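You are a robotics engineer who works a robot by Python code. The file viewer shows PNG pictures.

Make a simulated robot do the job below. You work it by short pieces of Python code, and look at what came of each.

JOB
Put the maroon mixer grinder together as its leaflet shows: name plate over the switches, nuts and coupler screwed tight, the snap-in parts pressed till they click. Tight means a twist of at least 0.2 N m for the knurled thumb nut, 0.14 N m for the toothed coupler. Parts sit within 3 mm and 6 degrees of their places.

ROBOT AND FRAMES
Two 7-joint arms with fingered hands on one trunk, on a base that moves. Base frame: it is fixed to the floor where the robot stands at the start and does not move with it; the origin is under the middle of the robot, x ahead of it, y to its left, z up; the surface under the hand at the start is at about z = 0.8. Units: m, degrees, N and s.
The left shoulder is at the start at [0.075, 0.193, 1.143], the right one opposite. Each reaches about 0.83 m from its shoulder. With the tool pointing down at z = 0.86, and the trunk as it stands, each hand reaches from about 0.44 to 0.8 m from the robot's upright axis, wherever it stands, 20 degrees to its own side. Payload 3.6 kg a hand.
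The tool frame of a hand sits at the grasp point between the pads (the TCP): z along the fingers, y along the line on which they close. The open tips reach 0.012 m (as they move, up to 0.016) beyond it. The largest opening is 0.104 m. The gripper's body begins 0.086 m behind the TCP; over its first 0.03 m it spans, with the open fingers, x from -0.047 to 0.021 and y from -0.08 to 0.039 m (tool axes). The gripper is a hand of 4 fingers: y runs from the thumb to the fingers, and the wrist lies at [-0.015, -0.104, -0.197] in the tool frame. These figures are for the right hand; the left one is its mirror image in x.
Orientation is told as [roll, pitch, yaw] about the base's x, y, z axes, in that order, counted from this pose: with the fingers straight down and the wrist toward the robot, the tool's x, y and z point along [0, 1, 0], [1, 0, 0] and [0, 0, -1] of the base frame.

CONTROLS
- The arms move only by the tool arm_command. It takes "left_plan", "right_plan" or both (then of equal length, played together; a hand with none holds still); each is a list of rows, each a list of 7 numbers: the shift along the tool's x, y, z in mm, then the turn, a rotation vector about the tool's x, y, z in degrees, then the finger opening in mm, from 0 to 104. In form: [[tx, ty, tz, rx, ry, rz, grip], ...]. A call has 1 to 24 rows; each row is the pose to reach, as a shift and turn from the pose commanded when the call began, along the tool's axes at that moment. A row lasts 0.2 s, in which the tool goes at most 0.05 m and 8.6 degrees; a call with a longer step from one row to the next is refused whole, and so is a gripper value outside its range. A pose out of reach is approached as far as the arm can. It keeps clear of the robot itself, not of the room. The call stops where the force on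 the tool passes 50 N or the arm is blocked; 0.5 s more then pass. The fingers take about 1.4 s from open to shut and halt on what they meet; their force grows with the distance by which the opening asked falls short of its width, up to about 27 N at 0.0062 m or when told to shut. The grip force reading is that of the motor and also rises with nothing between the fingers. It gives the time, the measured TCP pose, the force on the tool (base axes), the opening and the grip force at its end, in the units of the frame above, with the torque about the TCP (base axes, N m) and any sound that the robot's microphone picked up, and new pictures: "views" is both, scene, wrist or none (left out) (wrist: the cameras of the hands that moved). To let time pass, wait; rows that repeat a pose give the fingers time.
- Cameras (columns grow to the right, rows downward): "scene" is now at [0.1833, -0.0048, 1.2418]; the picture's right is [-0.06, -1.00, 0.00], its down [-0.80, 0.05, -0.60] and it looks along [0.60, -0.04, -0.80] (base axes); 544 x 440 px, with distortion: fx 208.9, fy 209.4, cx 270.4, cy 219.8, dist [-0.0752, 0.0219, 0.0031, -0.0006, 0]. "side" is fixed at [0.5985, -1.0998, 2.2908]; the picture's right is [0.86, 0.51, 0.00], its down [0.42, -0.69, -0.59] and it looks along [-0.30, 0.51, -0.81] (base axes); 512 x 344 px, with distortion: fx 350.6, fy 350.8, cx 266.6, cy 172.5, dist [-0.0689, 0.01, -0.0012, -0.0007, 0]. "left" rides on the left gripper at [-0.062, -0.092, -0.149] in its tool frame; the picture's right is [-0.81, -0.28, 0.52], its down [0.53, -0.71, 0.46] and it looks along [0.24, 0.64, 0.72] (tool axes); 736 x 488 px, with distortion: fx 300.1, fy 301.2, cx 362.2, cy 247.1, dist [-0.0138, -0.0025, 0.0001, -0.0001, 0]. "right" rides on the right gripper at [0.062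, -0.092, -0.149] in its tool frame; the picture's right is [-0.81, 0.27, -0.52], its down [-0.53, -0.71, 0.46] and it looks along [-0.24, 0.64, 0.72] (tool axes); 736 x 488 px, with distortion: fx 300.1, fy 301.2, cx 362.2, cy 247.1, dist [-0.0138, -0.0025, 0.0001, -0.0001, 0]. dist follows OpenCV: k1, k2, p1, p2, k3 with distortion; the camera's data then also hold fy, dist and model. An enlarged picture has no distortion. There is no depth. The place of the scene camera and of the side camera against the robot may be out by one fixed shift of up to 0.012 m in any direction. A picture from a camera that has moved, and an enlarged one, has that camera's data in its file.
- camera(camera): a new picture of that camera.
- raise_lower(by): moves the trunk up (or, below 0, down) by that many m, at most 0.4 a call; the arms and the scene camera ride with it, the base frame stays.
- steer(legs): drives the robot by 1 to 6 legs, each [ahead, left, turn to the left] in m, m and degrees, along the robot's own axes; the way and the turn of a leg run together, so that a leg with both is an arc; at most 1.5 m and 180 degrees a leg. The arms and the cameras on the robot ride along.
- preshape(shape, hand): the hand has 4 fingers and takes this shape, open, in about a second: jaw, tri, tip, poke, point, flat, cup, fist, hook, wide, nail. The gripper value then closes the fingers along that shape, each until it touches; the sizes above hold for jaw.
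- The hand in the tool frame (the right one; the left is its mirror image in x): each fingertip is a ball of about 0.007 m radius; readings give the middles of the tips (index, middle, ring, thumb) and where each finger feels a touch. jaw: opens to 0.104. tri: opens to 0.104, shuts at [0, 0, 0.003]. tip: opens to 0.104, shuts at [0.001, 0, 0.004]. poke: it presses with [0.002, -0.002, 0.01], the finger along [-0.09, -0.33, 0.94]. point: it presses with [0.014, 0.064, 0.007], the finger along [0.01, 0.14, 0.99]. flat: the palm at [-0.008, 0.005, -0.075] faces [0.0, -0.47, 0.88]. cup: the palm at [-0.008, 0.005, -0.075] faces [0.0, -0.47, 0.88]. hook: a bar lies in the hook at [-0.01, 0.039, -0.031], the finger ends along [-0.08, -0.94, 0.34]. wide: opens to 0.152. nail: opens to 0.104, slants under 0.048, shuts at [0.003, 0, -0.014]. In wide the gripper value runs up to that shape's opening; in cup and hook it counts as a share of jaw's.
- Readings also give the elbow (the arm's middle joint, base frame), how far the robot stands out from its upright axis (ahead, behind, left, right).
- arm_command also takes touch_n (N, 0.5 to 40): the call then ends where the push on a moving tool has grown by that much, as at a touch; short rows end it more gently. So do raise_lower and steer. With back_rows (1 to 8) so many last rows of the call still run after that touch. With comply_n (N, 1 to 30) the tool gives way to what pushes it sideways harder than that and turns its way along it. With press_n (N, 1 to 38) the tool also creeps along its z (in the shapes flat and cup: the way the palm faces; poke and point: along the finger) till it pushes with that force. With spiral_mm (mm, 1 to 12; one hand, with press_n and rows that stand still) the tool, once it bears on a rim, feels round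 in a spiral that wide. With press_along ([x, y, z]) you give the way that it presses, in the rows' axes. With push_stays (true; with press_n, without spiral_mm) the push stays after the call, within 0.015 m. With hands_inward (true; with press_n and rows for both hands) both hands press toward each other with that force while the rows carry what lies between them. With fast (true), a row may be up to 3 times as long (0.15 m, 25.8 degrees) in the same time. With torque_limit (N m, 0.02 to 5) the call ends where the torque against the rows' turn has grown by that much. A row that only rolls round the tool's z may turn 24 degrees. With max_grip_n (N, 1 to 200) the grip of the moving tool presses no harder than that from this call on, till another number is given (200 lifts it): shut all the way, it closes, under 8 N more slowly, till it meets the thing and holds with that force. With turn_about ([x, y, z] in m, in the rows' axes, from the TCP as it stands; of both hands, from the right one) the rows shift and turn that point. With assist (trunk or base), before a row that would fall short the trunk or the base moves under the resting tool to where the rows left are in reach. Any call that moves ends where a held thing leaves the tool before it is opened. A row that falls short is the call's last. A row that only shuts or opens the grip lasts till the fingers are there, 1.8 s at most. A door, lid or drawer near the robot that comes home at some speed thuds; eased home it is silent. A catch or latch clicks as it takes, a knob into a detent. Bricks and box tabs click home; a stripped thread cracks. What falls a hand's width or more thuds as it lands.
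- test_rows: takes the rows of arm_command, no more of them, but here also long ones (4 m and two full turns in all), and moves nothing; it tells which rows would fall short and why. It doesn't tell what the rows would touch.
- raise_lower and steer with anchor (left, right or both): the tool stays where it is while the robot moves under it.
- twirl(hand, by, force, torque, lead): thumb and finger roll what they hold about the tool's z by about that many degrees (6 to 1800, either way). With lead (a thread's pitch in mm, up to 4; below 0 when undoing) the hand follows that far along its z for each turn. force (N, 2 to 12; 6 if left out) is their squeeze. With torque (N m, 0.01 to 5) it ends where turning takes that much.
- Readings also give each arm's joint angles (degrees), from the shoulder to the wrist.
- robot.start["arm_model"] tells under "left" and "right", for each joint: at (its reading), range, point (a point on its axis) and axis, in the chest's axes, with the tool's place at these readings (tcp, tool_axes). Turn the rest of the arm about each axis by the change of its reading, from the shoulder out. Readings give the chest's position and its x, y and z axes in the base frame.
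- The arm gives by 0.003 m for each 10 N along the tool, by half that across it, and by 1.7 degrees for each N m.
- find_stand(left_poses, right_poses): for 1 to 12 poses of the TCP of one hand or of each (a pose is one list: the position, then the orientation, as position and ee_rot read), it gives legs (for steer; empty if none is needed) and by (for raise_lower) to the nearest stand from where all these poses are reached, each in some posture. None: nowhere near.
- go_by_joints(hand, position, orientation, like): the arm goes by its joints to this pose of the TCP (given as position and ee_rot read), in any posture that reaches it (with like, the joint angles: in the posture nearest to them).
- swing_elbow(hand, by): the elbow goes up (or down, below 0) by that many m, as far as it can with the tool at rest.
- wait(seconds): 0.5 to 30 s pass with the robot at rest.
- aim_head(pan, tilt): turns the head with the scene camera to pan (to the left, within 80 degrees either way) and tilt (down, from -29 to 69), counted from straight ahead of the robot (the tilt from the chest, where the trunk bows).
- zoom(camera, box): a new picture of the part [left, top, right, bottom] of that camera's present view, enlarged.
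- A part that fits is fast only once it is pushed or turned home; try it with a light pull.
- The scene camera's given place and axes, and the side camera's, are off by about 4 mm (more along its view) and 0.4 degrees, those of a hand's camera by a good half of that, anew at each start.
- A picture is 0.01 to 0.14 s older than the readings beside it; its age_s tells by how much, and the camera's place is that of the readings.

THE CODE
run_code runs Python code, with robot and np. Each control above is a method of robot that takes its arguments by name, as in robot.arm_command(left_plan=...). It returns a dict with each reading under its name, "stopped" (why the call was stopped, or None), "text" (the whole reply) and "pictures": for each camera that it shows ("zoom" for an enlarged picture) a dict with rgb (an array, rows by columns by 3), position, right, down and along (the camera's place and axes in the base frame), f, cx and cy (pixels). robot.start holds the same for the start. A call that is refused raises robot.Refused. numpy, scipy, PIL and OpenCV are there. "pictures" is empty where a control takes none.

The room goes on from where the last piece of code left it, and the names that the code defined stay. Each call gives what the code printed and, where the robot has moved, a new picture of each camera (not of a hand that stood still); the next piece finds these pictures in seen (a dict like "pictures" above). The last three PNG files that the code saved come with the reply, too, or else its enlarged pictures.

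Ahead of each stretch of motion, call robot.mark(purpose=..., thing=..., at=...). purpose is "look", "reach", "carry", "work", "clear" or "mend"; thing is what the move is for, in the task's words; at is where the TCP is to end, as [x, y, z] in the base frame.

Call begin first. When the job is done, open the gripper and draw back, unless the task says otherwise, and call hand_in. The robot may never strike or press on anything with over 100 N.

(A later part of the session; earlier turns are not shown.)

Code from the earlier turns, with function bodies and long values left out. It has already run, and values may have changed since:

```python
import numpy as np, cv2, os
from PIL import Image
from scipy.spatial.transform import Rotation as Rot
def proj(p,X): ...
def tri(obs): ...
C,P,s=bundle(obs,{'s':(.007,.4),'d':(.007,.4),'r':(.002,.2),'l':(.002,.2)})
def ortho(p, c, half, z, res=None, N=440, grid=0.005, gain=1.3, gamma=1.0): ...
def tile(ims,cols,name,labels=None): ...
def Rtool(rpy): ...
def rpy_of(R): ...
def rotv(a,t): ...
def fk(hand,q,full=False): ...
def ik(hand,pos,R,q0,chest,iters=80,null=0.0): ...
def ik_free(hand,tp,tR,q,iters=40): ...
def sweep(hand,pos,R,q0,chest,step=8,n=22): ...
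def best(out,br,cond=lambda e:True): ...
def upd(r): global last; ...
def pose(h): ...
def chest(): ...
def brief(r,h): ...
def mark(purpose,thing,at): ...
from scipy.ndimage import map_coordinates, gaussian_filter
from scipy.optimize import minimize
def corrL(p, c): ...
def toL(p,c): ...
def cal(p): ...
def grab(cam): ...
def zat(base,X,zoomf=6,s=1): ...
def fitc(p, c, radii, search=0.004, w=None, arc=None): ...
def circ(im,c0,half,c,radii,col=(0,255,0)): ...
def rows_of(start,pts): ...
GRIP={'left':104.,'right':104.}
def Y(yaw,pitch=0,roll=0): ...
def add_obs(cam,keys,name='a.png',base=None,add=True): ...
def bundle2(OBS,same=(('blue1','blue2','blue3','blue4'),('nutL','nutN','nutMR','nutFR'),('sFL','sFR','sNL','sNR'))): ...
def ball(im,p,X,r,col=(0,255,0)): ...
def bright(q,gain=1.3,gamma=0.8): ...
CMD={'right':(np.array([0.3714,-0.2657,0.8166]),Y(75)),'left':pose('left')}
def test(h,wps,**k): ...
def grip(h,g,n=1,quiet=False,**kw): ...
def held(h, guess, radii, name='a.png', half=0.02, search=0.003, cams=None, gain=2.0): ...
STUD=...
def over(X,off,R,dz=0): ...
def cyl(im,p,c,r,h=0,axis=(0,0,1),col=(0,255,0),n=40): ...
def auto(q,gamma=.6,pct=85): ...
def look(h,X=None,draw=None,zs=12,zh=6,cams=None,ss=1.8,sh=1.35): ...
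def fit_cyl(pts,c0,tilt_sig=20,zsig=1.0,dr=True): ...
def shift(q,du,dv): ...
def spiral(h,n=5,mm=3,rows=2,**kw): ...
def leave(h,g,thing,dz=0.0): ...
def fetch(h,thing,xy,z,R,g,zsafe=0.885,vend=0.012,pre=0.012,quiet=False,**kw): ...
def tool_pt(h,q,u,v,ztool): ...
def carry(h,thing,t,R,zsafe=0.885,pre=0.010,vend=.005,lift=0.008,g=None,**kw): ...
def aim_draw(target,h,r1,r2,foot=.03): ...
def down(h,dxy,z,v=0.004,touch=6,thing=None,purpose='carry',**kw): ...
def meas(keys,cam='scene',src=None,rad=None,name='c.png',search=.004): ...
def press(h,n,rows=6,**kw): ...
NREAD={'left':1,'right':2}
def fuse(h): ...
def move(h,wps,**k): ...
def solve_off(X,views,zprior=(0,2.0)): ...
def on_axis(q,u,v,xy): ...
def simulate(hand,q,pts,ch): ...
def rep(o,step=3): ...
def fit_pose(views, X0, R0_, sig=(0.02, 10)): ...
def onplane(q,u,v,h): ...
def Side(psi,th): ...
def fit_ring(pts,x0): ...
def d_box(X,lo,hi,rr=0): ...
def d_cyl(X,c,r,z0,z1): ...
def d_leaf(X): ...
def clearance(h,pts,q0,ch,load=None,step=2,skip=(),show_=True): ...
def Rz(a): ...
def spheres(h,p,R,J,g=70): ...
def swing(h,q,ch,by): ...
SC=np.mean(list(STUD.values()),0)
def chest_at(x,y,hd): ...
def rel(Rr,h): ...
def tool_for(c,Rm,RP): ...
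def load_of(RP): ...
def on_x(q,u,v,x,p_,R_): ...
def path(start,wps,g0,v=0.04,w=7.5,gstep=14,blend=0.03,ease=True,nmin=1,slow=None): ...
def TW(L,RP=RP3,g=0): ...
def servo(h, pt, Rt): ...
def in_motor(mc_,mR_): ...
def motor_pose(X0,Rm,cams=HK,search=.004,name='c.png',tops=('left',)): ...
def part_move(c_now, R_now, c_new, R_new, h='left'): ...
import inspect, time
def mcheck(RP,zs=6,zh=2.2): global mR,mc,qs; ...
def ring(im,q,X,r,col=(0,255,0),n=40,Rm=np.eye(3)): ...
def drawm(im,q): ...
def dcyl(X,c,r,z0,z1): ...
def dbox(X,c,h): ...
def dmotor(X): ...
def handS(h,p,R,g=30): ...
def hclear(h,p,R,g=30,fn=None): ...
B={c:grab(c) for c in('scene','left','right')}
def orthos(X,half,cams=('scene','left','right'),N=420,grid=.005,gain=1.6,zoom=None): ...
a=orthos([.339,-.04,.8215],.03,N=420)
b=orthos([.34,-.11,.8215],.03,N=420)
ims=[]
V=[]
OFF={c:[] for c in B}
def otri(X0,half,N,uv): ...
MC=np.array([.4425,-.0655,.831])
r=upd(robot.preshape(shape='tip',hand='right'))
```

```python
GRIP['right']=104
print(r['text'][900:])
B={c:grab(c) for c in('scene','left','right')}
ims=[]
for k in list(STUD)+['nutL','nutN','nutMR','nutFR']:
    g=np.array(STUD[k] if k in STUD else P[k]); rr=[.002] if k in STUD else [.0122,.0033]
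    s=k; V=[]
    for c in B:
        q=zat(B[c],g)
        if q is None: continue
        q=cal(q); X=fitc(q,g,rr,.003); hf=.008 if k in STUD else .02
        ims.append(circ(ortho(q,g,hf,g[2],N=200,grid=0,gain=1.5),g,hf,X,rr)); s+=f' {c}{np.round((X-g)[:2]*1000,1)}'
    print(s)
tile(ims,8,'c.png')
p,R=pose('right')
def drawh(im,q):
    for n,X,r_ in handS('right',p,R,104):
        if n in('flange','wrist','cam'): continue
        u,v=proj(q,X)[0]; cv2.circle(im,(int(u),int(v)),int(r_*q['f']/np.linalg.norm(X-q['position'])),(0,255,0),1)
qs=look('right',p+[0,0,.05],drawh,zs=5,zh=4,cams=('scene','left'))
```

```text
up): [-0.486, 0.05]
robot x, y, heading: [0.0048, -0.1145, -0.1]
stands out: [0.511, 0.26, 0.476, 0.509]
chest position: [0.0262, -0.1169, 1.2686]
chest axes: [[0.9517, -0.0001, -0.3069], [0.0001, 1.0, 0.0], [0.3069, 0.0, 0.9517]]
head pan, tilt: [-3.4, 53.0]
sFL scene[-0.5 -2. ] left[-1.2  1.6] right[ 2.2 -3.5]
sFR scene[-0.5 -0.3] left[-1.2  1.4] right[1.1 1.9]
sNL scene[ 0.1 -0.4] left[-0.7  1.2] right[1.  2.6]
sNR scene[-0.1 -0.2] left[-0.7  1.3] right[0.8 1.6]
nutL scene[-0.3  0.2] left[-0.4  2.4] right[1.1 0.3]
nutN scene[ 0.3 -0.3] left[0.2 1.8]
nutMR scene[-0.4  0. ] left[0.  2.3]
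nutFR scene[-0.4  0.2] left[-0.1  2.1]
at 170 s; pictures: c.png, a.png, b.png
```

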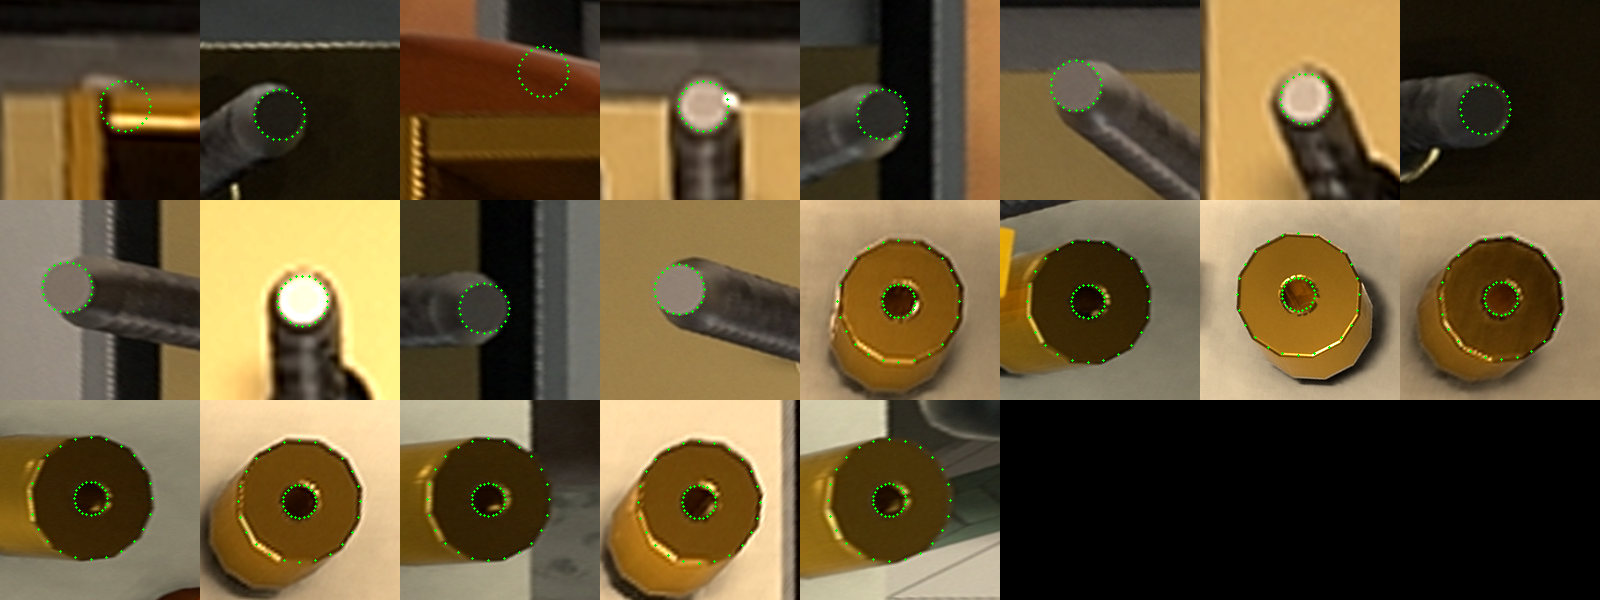

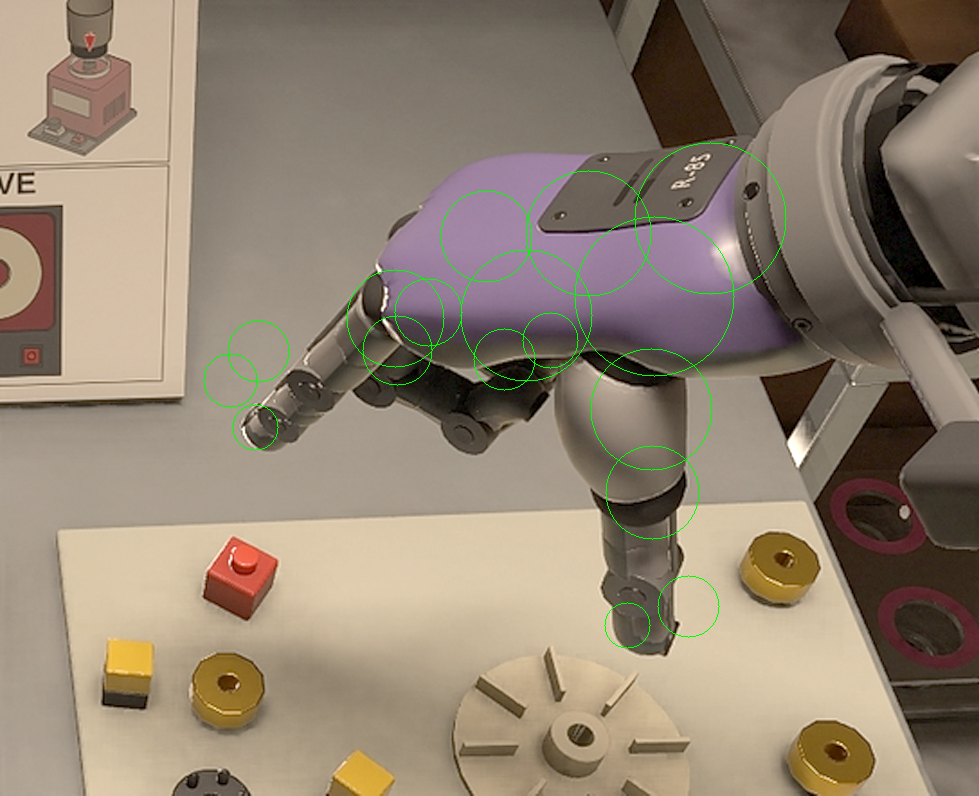

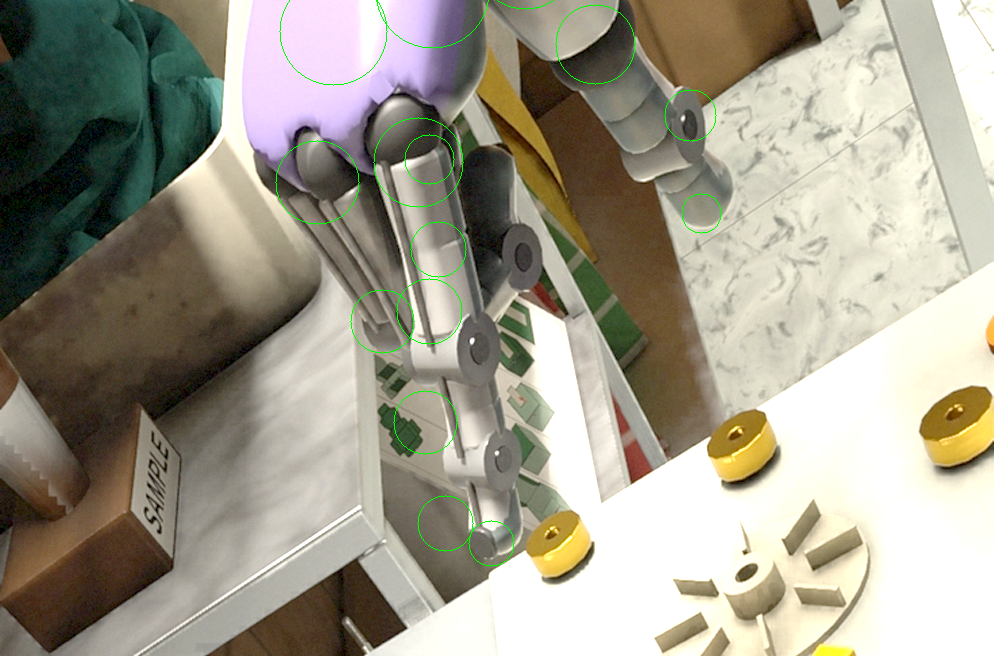

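```python
print({k:np.round(v,4) for k,v in P.items()})
PART={'nutL':(.0125,.822),'nutN':(.0125,.822),'nutMR':(.0125,.822),'nutFR':(.0125,.822),'br1':(.0105,.832),'br2':(.0105,.832),'red':(.0135,.830),'fan':(.040,.8225),'shaft':(.025,.828),'knob':(.015,.823),'coup':(.014,.826),'wash':(.016,.8125)}
def dparts(X,skip=()):
    return min(dcyl(X,P[k],r,.8,z) for k,(r,z) in PART.items() if k not in skip)
for k in('nutL','nutN','nutMR','nutFR'):
    print(k,[(a,)+(lambda c:(int(c[0]*1000),c[1]))(hclear('right',[*P[k][:2],.82],Y(a),36,lambda X:dparts(X,(k,)))) for a in range(-45,151,10)])
```

```text
{'blue1': array([ 0.5275, -0.3915,  0.8177]), 'nutFR': array([ 0.5071, -0.4569,  0.8221]), 'nutMR': array([ 0.4274, -0.4483,  0.822 ]), 'nutN': array([ 0.3561, -0.3847,  0.822 ]), 'nutL': array([ 0.4643, -0.2463,  0.822 ]), 'red': array([ 0.5106, -0.2569,  0.833 ]), 'br1': array([ 0.4704, -0.2109,  0.8317]), 'br2': array([ 0.4207, -0.2835,  0.8314]), 'coup': array([ 0.4173, -0.2343,  0.8213]), 'blue2': array([ 0.3724, -0.2666,  0.8176]), 'blue3': array([ 0.3015, -0.2789,  0.8176]), 'blue4': array([ 0.3174, -0.3782,  0.8177]), 'wash': array([ 0.3211, -0.4299,  0.8123]), 'fan': array([ 0.4373, -0.3628,  0.8225]), 'shaft': array([ 0.336 , -0.3259,  0.8389]), 'knob': array([ 0.3208, -0.237 ,  0.823 ]), 'matFL': array([ 0.5423, -0.192 ,  0.8062]), 'matNL': array([ 0.2842, -0.1924,  0.8053]), 'matFR': array([ 0.5434, -0.4796,  0.8067]), 'sFL': array([ 0.4911, -0.0168,  0.847 ]), 'sFR': array([ 0.4915, -0.1143,  0.8465]), 'sNR': array([ 0.3929, -0.1143,  0.8469]), 'houshole': array([0.4776, 0.2714, 0.9388]), 'cap': array([0.3213, 0.2851, 0.824 ]), 'leafBL': array([0.6084, 0.1747, 0.8068]), 'blkFLa': array([0.5325, 0.0371, 0.8142]), 'sNL': array([ 0.3925, -0.0165,  0.8469]), 'lid': array([0.608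 , 0.2623, 0.8277]), 'mNL': array([0.7266, 0.3245, 0.8082]), 'mNR': array([0.728 , 0.2273, 0.8081]), 'mFR': array([0.826 , 0.2283, 0.8081]), 'mtop': array([0.7754, 0.2756, 0.9498])}
nutL [(-45, 2, 'dip'), (-35, -2, 'dip'), (-25, -5, 'dip'), (-15, -5, 'dip'), (-5, -5, 'dip'), (5, -1, 'dip'), (15, 3, 'dip'), (25, 5, 'tk'), (35, 2, 'tk'), (45, 1, 'dip'), (55, -5, 'dip'), (65, -8, 'dip'), (75, -8, 'dip'), (85, -8, 'dip'), (95, -7, 'dip'), (105, -1, 'dip'), (115, 3, 'tip'), (125, 7, 'tip'), (135, 3, 'dip'), (145, 0, 'dip')]
nutN [(-45, 2, 'tk'), (-35, 7, 'tk'), (-25, 12, 'tk'), (-15, 9, 'dip'), (-5, 6, 'dip'), (5, 5, 'dip'), (15, 5, 'dip'), (25, 6, 'dip'), (35, 8, 'dip'), (45, 10, 'tip'), (55, 9, 'tip'), (65, 9, 'dip'), (75, 4, 'dip'), (85, 0, 'dip'), (95, -2, 'dip'), (105, -3, 'dip'), (115, -2, 'dip'), (125, 0, 'dip'), (135, 3, 'dip'), (145, 9, 'dip')]
nutMR [(-45, 23, 'tk'), (-35, 29, 'tk'), (-25, 28, 'dip'), (-15, 26, 'dip'), (-5, 26, 'dip'), (5, 27, 'dip'), (15, 31, 'dip'), (25, 25, 'dip'), (35, 19, 'dip'), (45, 14, 'dip'), (55, 10, 'dip'), (65, 8, 'dip'), (75, 6, 'dip'), (85, 6, 'dip'), (95, 8, 'dip'), (105, 10, 'dip'), (115, 14, 'dip'), (125, 19, 'dip'), (135, 25, 'dip'), (145, 28, 'ringf')]
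nutFR [(-45, 34, 'tk'), (-35, 32, 'tk'), (-25, 28, 'tk'), (-15, 26, 'tk'), (-5, 25, 'tk'), (5, 26, 'tk'), (15, 29, 'tk'), (25, 33, 'tk'), (35, 38, 'tk'), (45, 44, 'tk'), (55, 50, 'tk'), (65, 55, 'dip'), (75, 50, 'dip'), (85, 45, 'dip'), (95, 40, 'dip'), (105, 37, 'dip'), (115, 35, 'dip'), (125, 35, 'dip'), (135, 36, 'dip'), (145, 31, 'dip')]
at 170 s; pictures: none, as the robot has not moved
```

```python
h='right'; t=np.array([*P['nutL'][:2],.8202]); R_=Y(22)
mark('reach','knurled thumb nut',t)
r=move(h,[(t+[-.004,-.006,.065],Y(28),50),(t+[0,0,.025],R_,36),(t,R_,36)],v=.035,gstep=16,slow=[1,.6,.3],touch_n=None) if False else move(h,[(t+[-.004,-.006,.065],Y(28),50),(t+[0,0,.025],R_,36),(t,R_,36)],v=.035,gstep=16,slow=[1,.6,.3])
print(r['right_fingertips'])
def drawn(X,r1=.0125,hh=.0155):
    def d(im,q): cyl(im,q,X,r1,hh); cyl(im,q,X,.0033,n=12)
    return d
p,R=pose(h)
qs=look(h,p,drawn([p[0],p[1],.822]),zs=12,zh=6,cams=('scene','right'))
```

```text
t=172.0 stop=None pos=[0.4649, -0.2466, 0.8193] rot=[0.0, 0.2, 21.9] F=[0.0, 1.2, 0.4] T=[0.02, 0.01, 0.01] w=0.035 g=0.1
   q=[33.8, 34.6, -37.6, 105.6, 25.1, -61.0, 20.4] elbow=[0.1421, -0.4684, 1.012]
   > right joints allow a turn about the tool's z of: [140.0, -190.0]
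   meas-cmd [ 0.6 -0.3 -0.9]
[[-0.0001, 0.0225, 0.0031], [-0.0088, -0.0043, -0.048], [-0.0246, -0.0066, -0.0561], [0.0, -0.0245, 0.0027]]
at 172 s; pictures: scene, right, side, a.png, b.png
```

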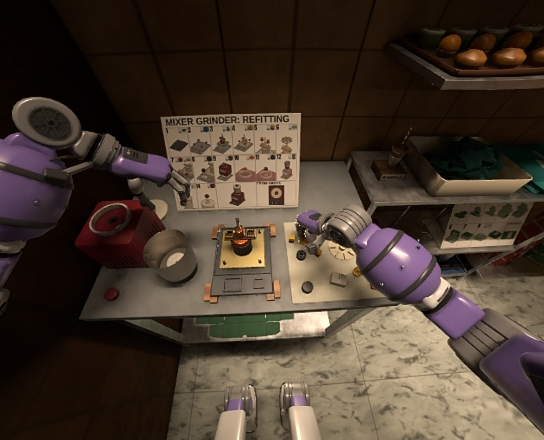

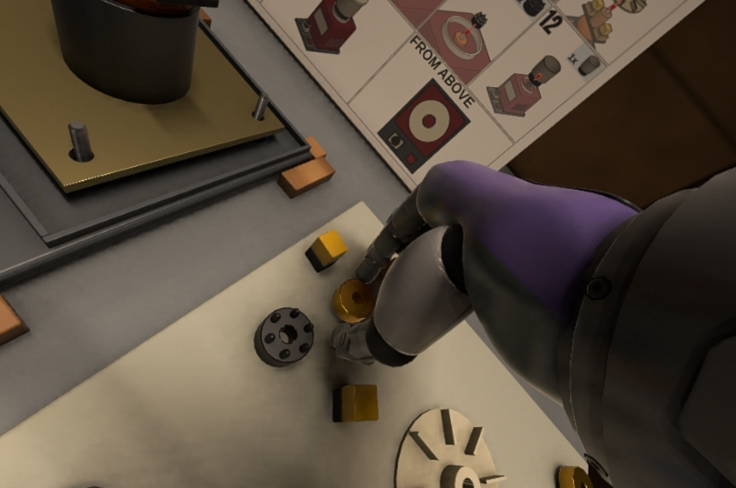

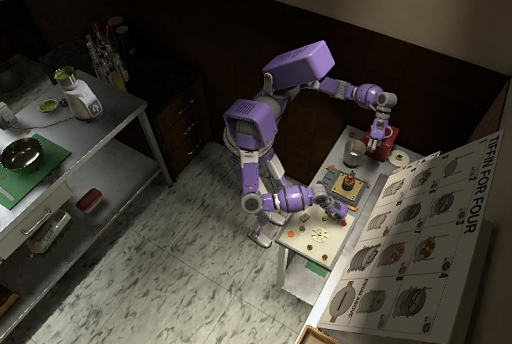

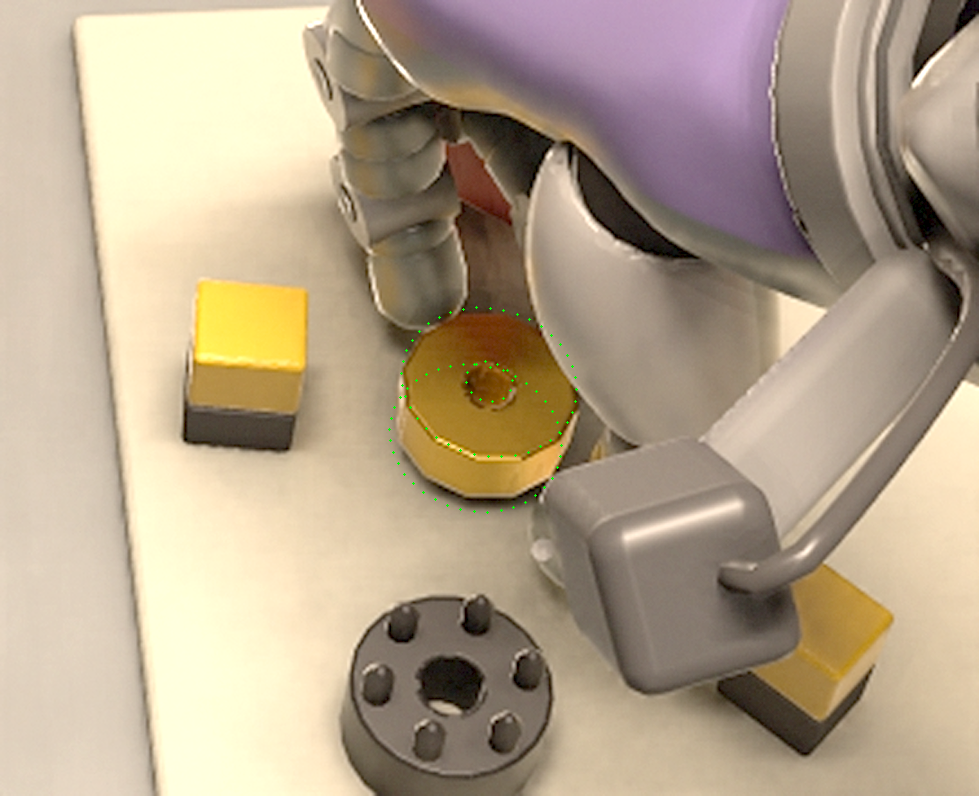

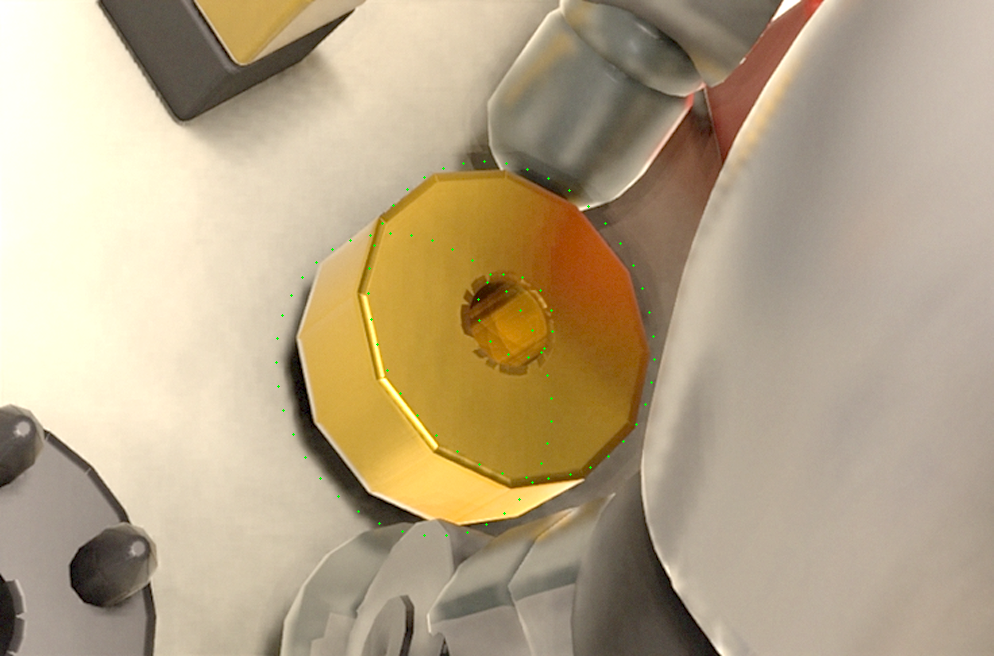

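```python
r=grip(h,0,max_grip_n=8)
p,R=pose(h)
g=np.array([p[0],p[1],.822]); q=cal(zat(grab('right'),g)); X=fitc(q,g,[.0118,.0034],.003); off=R.T@(X-p); print('nut top in tool',np.round(off*1000,1))
R1=Y(55); t=over(STUD['sFR']+[0,0,.014+.003],off,R1)
print(t)
r=carry(h,'knurled thumb nut',t,R1,zsafe=.878,pre=.008)
```

```text
t=173.5 stop=None pos=[0.4649, -0.2468, 0.8194] rot=[0.0, 0.2, 21.9] F=[0.6, 0.6, 0.2] T=[0.0, 0.02, -0.01] w=0.02 g=3.5
   q=[33.8, 34.6, -37.6, 105.7, 25.1, -61.0, 20.4] elbow=[0.1421, -0.4684, 1.012]
   > right_touch: [[0.0016, 0.0118, 0.0037], -, -, [-0.0012, -0.0123, 0.0032]]
   > right joints allow a turn about the tool's z of: [140.0, -190.0]
   tips [[-0.0002, 0.0168, 0.0038], [-0.0087, -0.0038, -0.0513], [-0.0247, -0.0071, -0.0608], [0.0003, -0.0176, 0.0027]]
nut top in tool [ 1.1 -2.1 -2.6]
[ 0.4954 -0.1124  0.8611]
t=176.1 stop=None pos=[0.4937, -0.1114, 0.8613] rot=[0.2, -0.2, 54.8] F=[0.0, -0.2, -0.2] T=[0.04, 0.0, 0.02] w=0.0187 g=3.8
   q=[53.2, 21.1, -48.6, 91.3, 45.7, -63.7, -9.5] elbow=[0.2336, -0.3995, 1.029]
   > right_touch: [[0.0007, 0.0108, 0.0042], -, -, [-0.0012, -0.0117, 0.0029]]
   > right joints allow a turn about the tool's z of: [130.0, -90.0]
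   meas-cmd [-1.7  1.   0.2]
at 176 s; pictures: scene, right, side, 879_zoom.png
```

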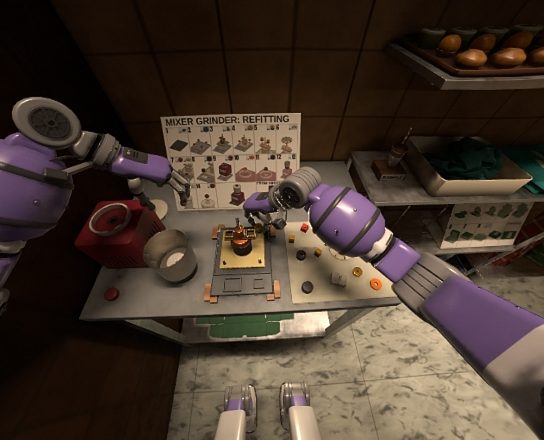

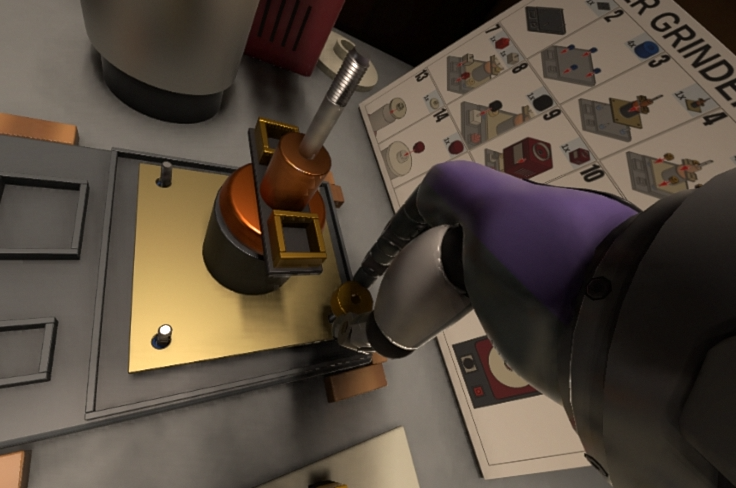

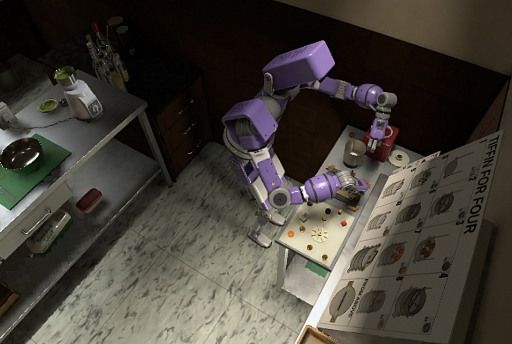

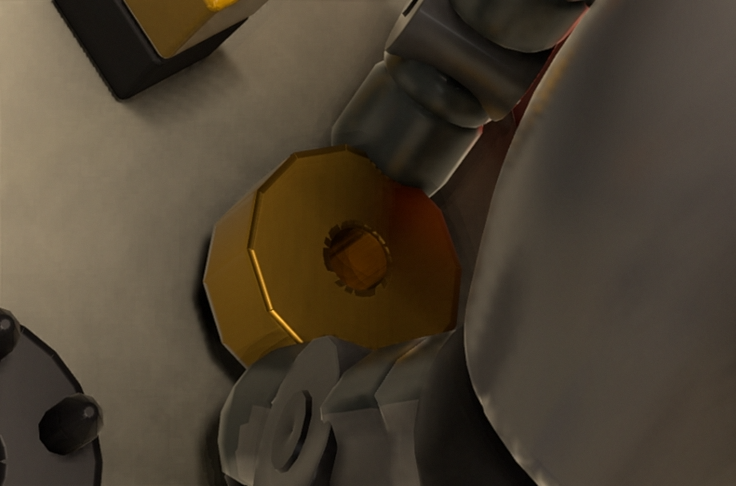

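```python
def nutview(k,off,zs=14):
    p,R=pose('right'); X=p+R@off; S=STUD[k]
    def d(im,q):
        cyl(im,q,X,.012,.014); cyl(im,q,X,.0034,n=12)
        cyl(im,q,S,.002,col=(255,0,0),n=12); cyl(im,q,S-[0,0,.0155],.003,col=(255,0,0),n=16)
    print('nut',np.round((X-S)*1000,1))
    return look('right',S+[0,0,.004],d,zs=zs,zh=8,cams=('scene','right','left'),ss=1.6,sh=1.2)
qs=nutview('sFR',off)
```

```text
nut [-1.7  1.  17.2]
at 176 s; pictures: a.png, b.png, c.png
```

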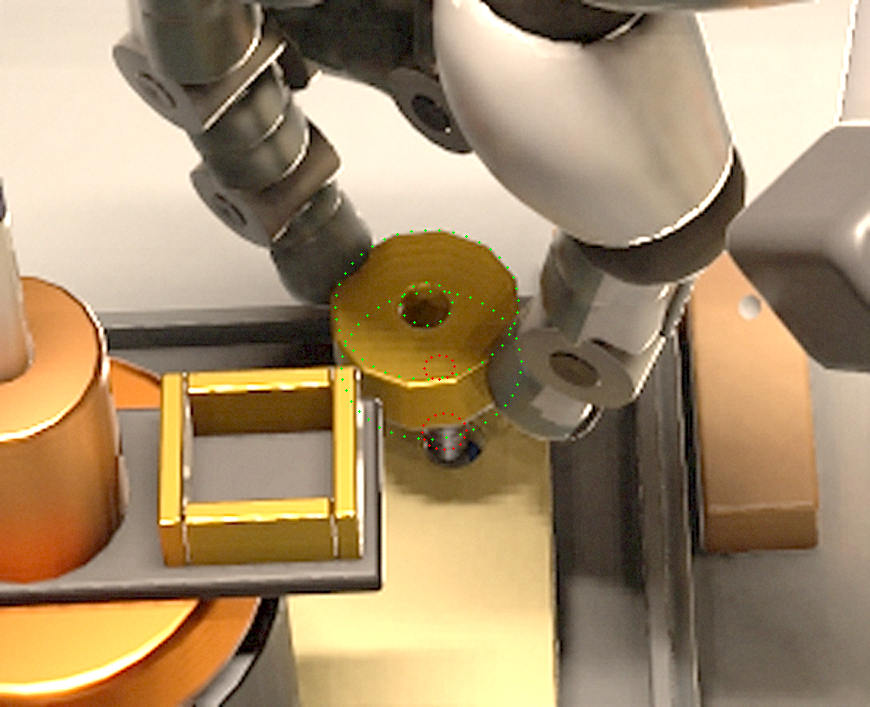

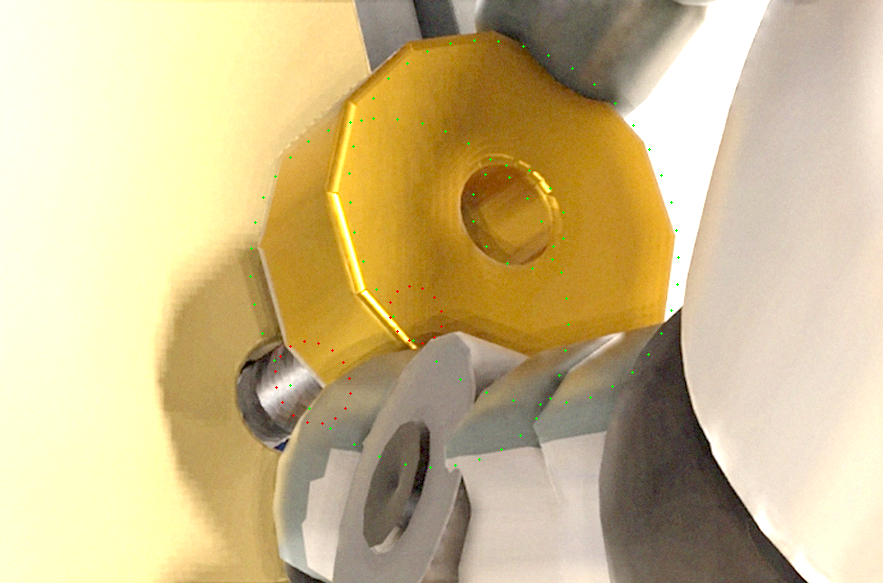

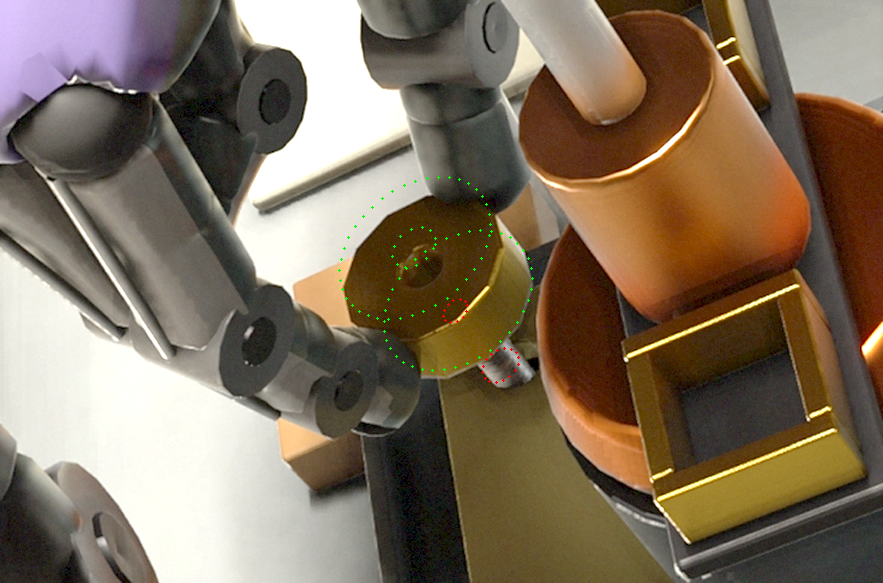

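```python
def grad(q,sg=1.5):
    im=q['rgb'].astype(float)**.6
    return gaussian_filter(im,(sg,sg,0),order=(0,1,0)),gaussian_filter(im,(sg,sg,0),order=(1,0,0))
def prism_edges(c,Rr,poly,hh,campos,hole=None):
    V=c+np.column_stack([poly,np.zeros(len(poly))])@Rr.T; Bm=V-Rr[:,2]*hh; E=[]; n=len(V)
    for i in range(n):
        j=(i+1)%n; E.append((V[i],V[j])); nrm=np.cross(V[j]-V[i],Rr[:,2])
        if hh and nrm@(campos-V[i])>0.15*np.linalg.norm(nrm)*np.linalg.norm(campos-V[i]): E+= [(Bm[i],Bm[j]),(V[i],Bm[i]),(V[j],Bm[j])]
    if hole:
        a=np.linspace(0,2*np.pi,9); Hc=c+np.column_stack([hole*np.cos(a),hole*np.sin(a),0*a])@Rr.T; E+=list(zip(Hc[:-1],Hc[1:]))
    return np.array(E)
def ngon(r,n=12): a=np.arange(n)*2*np.pi/n; return np.column_stack([r*np.cos(a),r*np.sin(a)])
def rect(a,b): return np.array([[a,b],[-a,b],[-a,-b],[a,-b]])/2
def edge_score(q,G,E,m=5):
    t=(np.arange(m)+.5)/m; A=proj(q,E[:,0]); Bq=proj(q,E[:,1]); d=Bq-A; L=np.linalg.norm(d,axis=1)+1e-9; nx,ny=-d[:,1]/L,d[:,0]/L
    U=A[:,None,:]+t[None,:,None]*d[:,None,:]; g=0
    for ch in range(3): g=g+(map_coordinates(G[0][...,ch],[U[...,1],U[...,0]],order=1)*nx[:,None]+map_coordinates(G[1][...,ch],[U[...,1],U[...,0]],order=1)*ny[:,None])**2
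    Lw=np.linalg.norm(E[:,1]-E[:,0],axis=1)
    return ((g**.25).mean(1)*Lw).sum()/Lw.sum()
def draw_edges(im,q,E,col=(0,255,0)):
    for a,b in E:
        (u,v),(u2,v2)=proj(q,np.array([a,b]))
        for t in np.linspace(0,1,max(2,int(np.hypot(u2-u,v2-v)/9))): cv2.circle(im,(int(round(u+(u2-u)*t)),int(round(v+(v2-v)*t))),1,col,-1)
def fit_prism(qs_,c0,yaws,polyf,dims,hole=None,free=(1,1,1,1,1,1),fitdims=False,R0=np.eye(3),jit=1.5,tries=6,name='a.png',scales=(.0005,.0002)):
    # dims = (size.., height) ; returns centre of the top face, rotation, dims
    free=np.array(list(free)+[fitdims]*len(dims),bool); rs=np.random.RandomState(0)
    def un(x): return c0+x[:3]/1000,Rot.from_rotvec([*np.radians(x[3:5]*3),0]).as_matrix()@R0@Rz(x[5]*3),np.array(dims)+x[6:]/1000
    def mk(x,q): c,Rr,dm=un(x); return prism_edges(c,Rr,polyf(*dm[:-1]),dm[-1],q['position'],hole)
    cands=[np.concatenate([rs.randn(3)*jit*(i>0)*free[:3],[0,0,y/3],np.zeros(len(dims))]) for y in yaws for i in range(tries)]
    for sc in scales:
        Gs=[grad(q,max(1,sc*q['f']/np.linalg.norm(c0-q['position']))) for q in qs_]; nm=[np.mean((G[0]**2+G[1]**2).sum(2)**.25) for G in Gs]; out=[]
        for x0 in cands:
            def f(y):
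                x=x0.copy(); x[free]=y; return -sum(edge_score(q,G,mk(x,q))/n_ for q,G,n_ in zip(qs_,Gs,nm))
            y0=x0[free]; s=minimize(f,y0,method='Nelder-Mead',options=dict(xatol=.03,fatol=1e-3,maxfev=350,initial_simplex=np.vstack([y0,y0+np.eye(len(y0))*sc*1600]))); x=x0.copy(); x[free]=s.x; out.append((s.fun,x))
        out.sort(key=lambda a:a[0]); cands=[o[1] for o in out[:3]]
    x=cands[0]; c,Rr,dm=un(x); ims=[]
    for q in qs_:
        im=auto(q); draw_edges(im,q,mk(x,q)); u,v=proj(q,c-Rr[:,2]*dm[-1]/2)[0]; w=max(dm)*1.7*q['f']/np.linalg.norm(c-q['position'])
        ims.append(cv2.warpAffine(im,np.array([[250/w,0,250-u*250/w],[0,250/w,250-v*250/w]]),(500,500),flags=cv2.INTER_AREA))
    if name: Image.fromarray(np.hstack(ims)).save(name)
    print('prism',np.round(c,4),'rpy',np.round(Rot.from_matrix(Rr).as_euler('xyz',degrees=True),1),'dims',np.round(dm*1000,1),'score',round(-out[0][0],2))
    return c,Rr,dm
def shifted(q,d): q=dict(q); q['position']=np.array(q['position'])-np.array([d[0],d[1],0])/1000; return q
t0=time.time(); p,R=pose('right')
c,Rn,dm=fit_prism([qs[1]],p+R@off,(0,15),ngon,(.0121,.013),.0034,free=(1,1,0,1,1,1),fitdims=True,tries=2,name='b.png'); print(np.round(R.T@(c-p)*1000,1),time.time()-t0)
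c2,Rn2,_=fit_prism([shifted(qs[0],(-.5,-.3)),shifted(qs[2],(-1.2,1.4))],c,(0,),ngon,dm,.0034,R0=Rn,tries=4)
print('top-stud',np.round((c2-STUD['sFR'])*1000,1),'bottom',np.round((c2-Rn2[:,2]*dm[1]-STUD['sFR'])*1000,1),time.time()-t0)
```

```text
prism [ 0.4911 -0.1118  0.8639] rpy [-2.8  0.5 14.3] dims [12.3 13.9] score 1.67
[ 1.9 -1.9 -2.6] 4.769820928573608
prism [ 0.4923 -0.1117  0.8625] rpy [-0.1 -1.9 16.7] dims [12.3 13.9] score 2.99
top-stud [-1.   1.8 15.8] bottom [-0.5  1.9  1.9] 10.091956615447998
at 176 s; pictures: b.png, a.png
```

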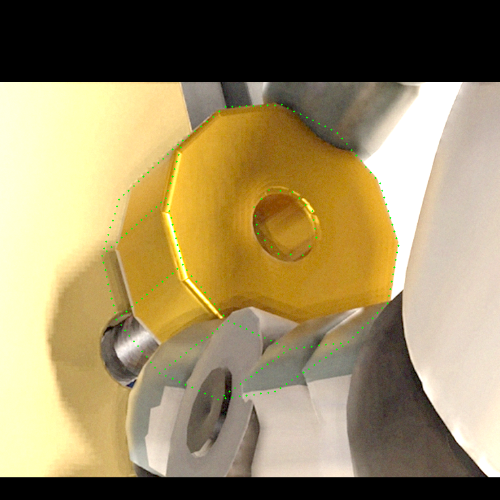

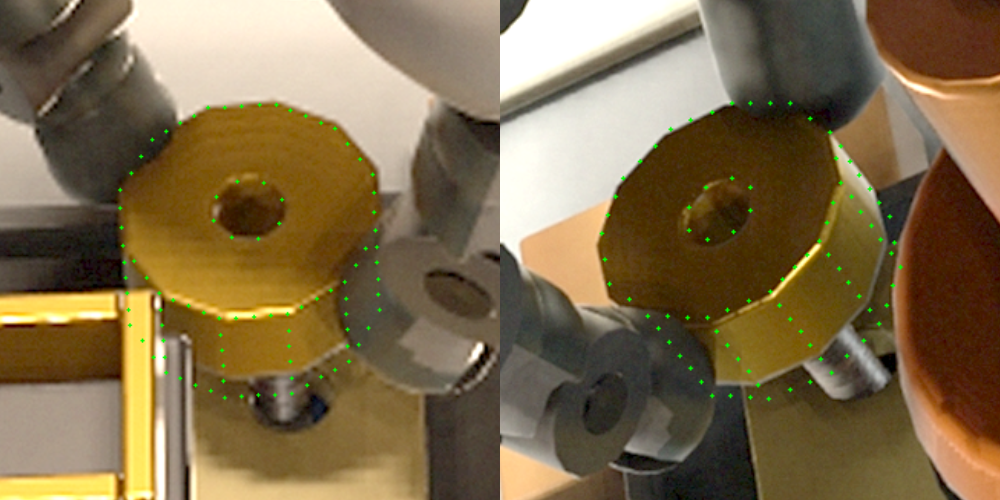

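```python
c2,Rn2,dm=fit_prism([shifted(qs[0],(-.5,-.3)),shifted(qs[2],(-1.2,1.4))],c2,(0,),ngon,(.0123,.0112),.0034,R0=Rz(16),tries=4,fitdims=True,jit=.5)
print('top-stud',np.round((c2-STUD['sFR'])*1000,1),'bottom',np.round((c2-Rn2[:,2]*dm[1]-STUD['sFR'])*1000,1))
c,Rn,_=fit_prism([qs[1]],c,(0,),ngon,dm,.0034,R0=Rz(16),tries=4,jit=.5,name='b.png'); print(np.round(R.T@(c-p)*1000,1))
```

```text
prism [ 0.4929 -0.1119  0.8619] rpy [ 1.4 -0.3 17.6] dims [12.8 10.5] score 3.53
top-stud [-0.4  1.6 15.2] bottom [-0.5  1.9  4.7]
prism [ 0.493  -0.1113  0.8608] rpy [-0.3 -0.1 18.3] dims [12.8 10.5] score 1.82
[ 0.7 -0.3  0.5]
at 176 s; pictures: a.png, b.png
```

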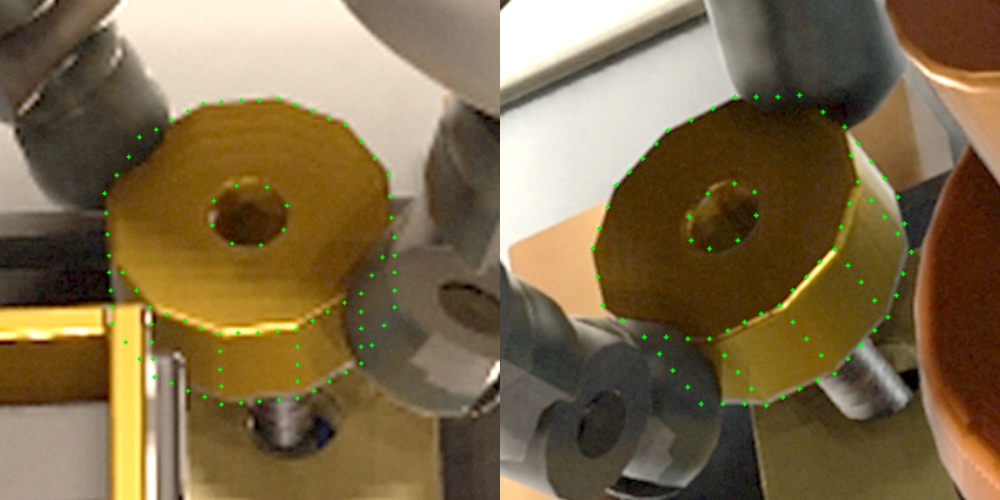

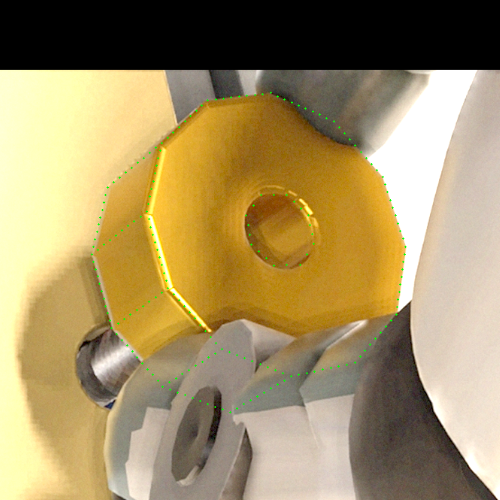

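```python
NUT=(.0125,.0108)
z0=CMD[h][0][2]
r=down(h,(.0005,-.0017),z0-.013,v=.003,touch=3,thing='knurled thumb nut')
def nutfit(k,cams=('scene','left'),show=True):
    p,R=pose('right'); X=p+R@np.array([.0005,0,0]); S=STUD[k]; qq=[]
    for c in cams:
        q=zat(grab(c),X,14 if c=='scene' else 8); qq.append(shifted(cal(q),CO.get(c,(0,0))))
    c2,Rn2,_=fit_prism(qq,X,(0,15),ngon,NUT,.0034,tries=3,jit=1.2,name='a.png' if show else None)
    print('top-stud',np.round((c2-S)*1000,1),'bottom',np.round((c2-Rn2[:,2]*NUT[1]-S)*1000,1),'in tool',np.round(R.T@(c2-p)*1000,1))
    return c2,Rn2
CO={'scene':(-.3,-.3),'left':(-1.0,1.35)}
c2,Rn2=nutfit('sFR')
```

```text
t=178.0 stop=None pos=[0.4941, -0.1142, 0.8478] rot=[0.2, -0.2, 54.7] F=[0.1, 0.4, 0.1] T=[0.06, -0.05, -0.01] w=0.0189 g=3.9
   q=[52.4, 20.9, -48.9, 89.6, 45.6, -61.8, -10.8] elbow=[0.2303, -0.4016, 1.0268]
   > right_touch: [[0.0018, 0.012, 0.0043], -, -, [-0.0012, -0.0126, 0.0029]]
   > right joints allow a turn about the tool's z of: [130.0, -90.0]
   meas-cmd [-1.2 -0.4 -0.4]
prism [ 0.493  -0.1135  0.8489] rpy [ 1.  -1.5 18.7] dims [12.5 10.8] score 3.2
top-stud [-0.3  0.   2.2] bottom [-0.1  0.3 -8.6] in tool [ 1.3 -0.1 -1.1]
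at 178 s; pictures: scene, right, side, a.png
```

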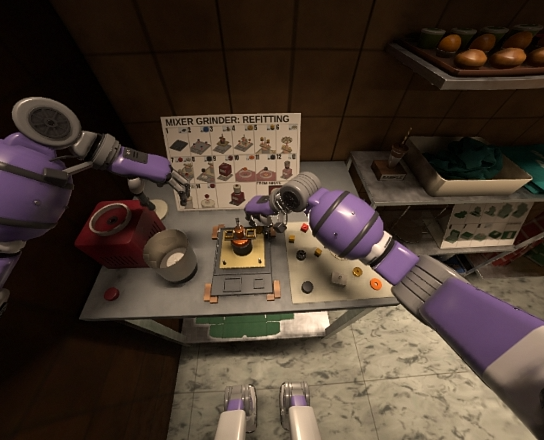

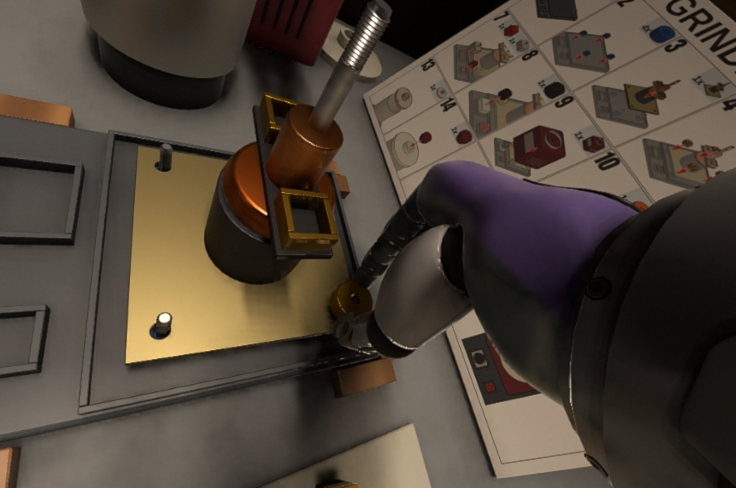

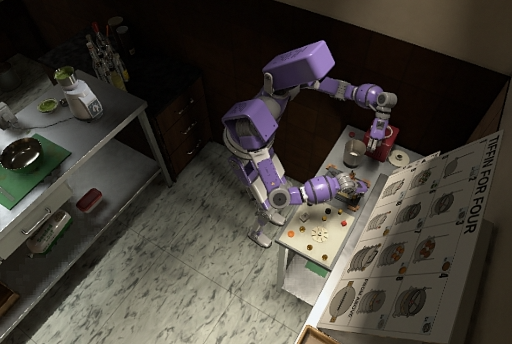

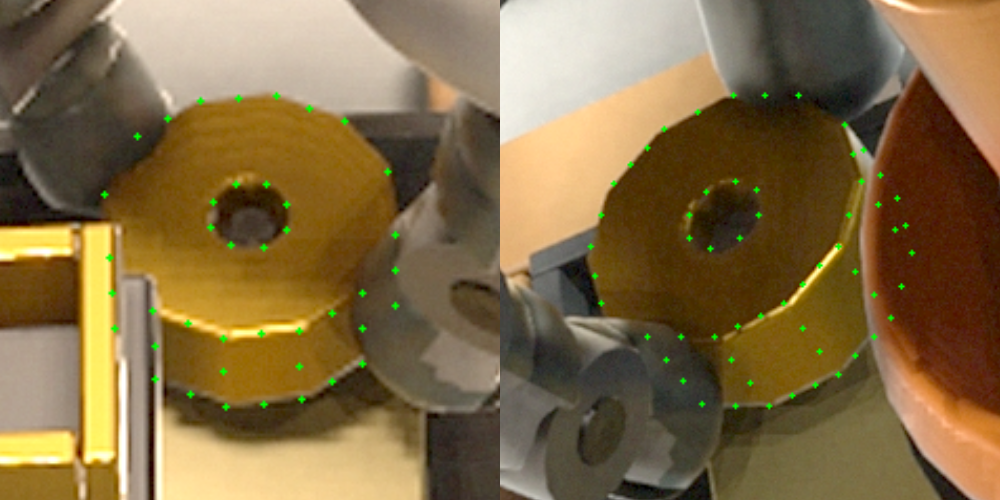

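```python
z0=CMD[h][0][2]
r=down(h,(0,0),z0-.007,v=.002,touch=2.5,thing='knurled thumb nut')
print(r['text'][-400:])
c2,Rn2=nutfit('sFR')
```

```text
t=179.1 stop=stopped in row 3 (right hand): the force on the tool changed by as much as was asked; the commanded pose now lies on the row's line, as far along as the tool got pos=[0.495, -0.1125, 0.8479] rot=[0.2, -0.2, 54.7] F=[0.0, 0.2, 0.2] T=[0.03, 0.01, 0.01] w=0.0202 g=4.6
   q=[52.4, 20.9, -48.9, 89.4, 45.6, -61.7, -10.9] elbow=[0.2303, -0.4016, 1.0268]
   > right_touch: [[0.0014, 0.0115, 0.0041], -, -, [-0.001, -0.0129, 0.003]]
   > right joints allow a turn about the tool's z of: [130.0, -80.0]
   > stopped in row 3 (right hand): the force on the tool changed by as much as was asked; the commanded pose now lies on the row's line, as far along as the tool got
   meas-cmd [0. 0. 0.]
]
robot x, y, heading: [0.0048, -0.1145, -0.1]
stands out: [0.547, 0.26, 0.476, 0.36]
chest position: [0.0262, -0.1169, 1.2686]
chest axes: [[0.9517, -0.0001, -0.307], [0.0001, 1.0, 0.0], [0.307, 0.0, 0.9517]]
head pan, tilt: [-3.4, 53.0]
stopped in row 3 (right hand): the force on the tool changed by as much as was asked; the commanded pose now lies on the row's line, as far along as the tool got
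prism [ 0.493  -0.1134  0.849 ] rpy [ 0.8 -0.5 21.7] dims [12.5 10.8] score 3.14
top-stud [-0.3  0.1  2.3] bottom [-0.3  0.2 -8.5] in tool [ 1.1 -1.9 -1.1]
at 179 s; pictures: scene, side, a.png
```

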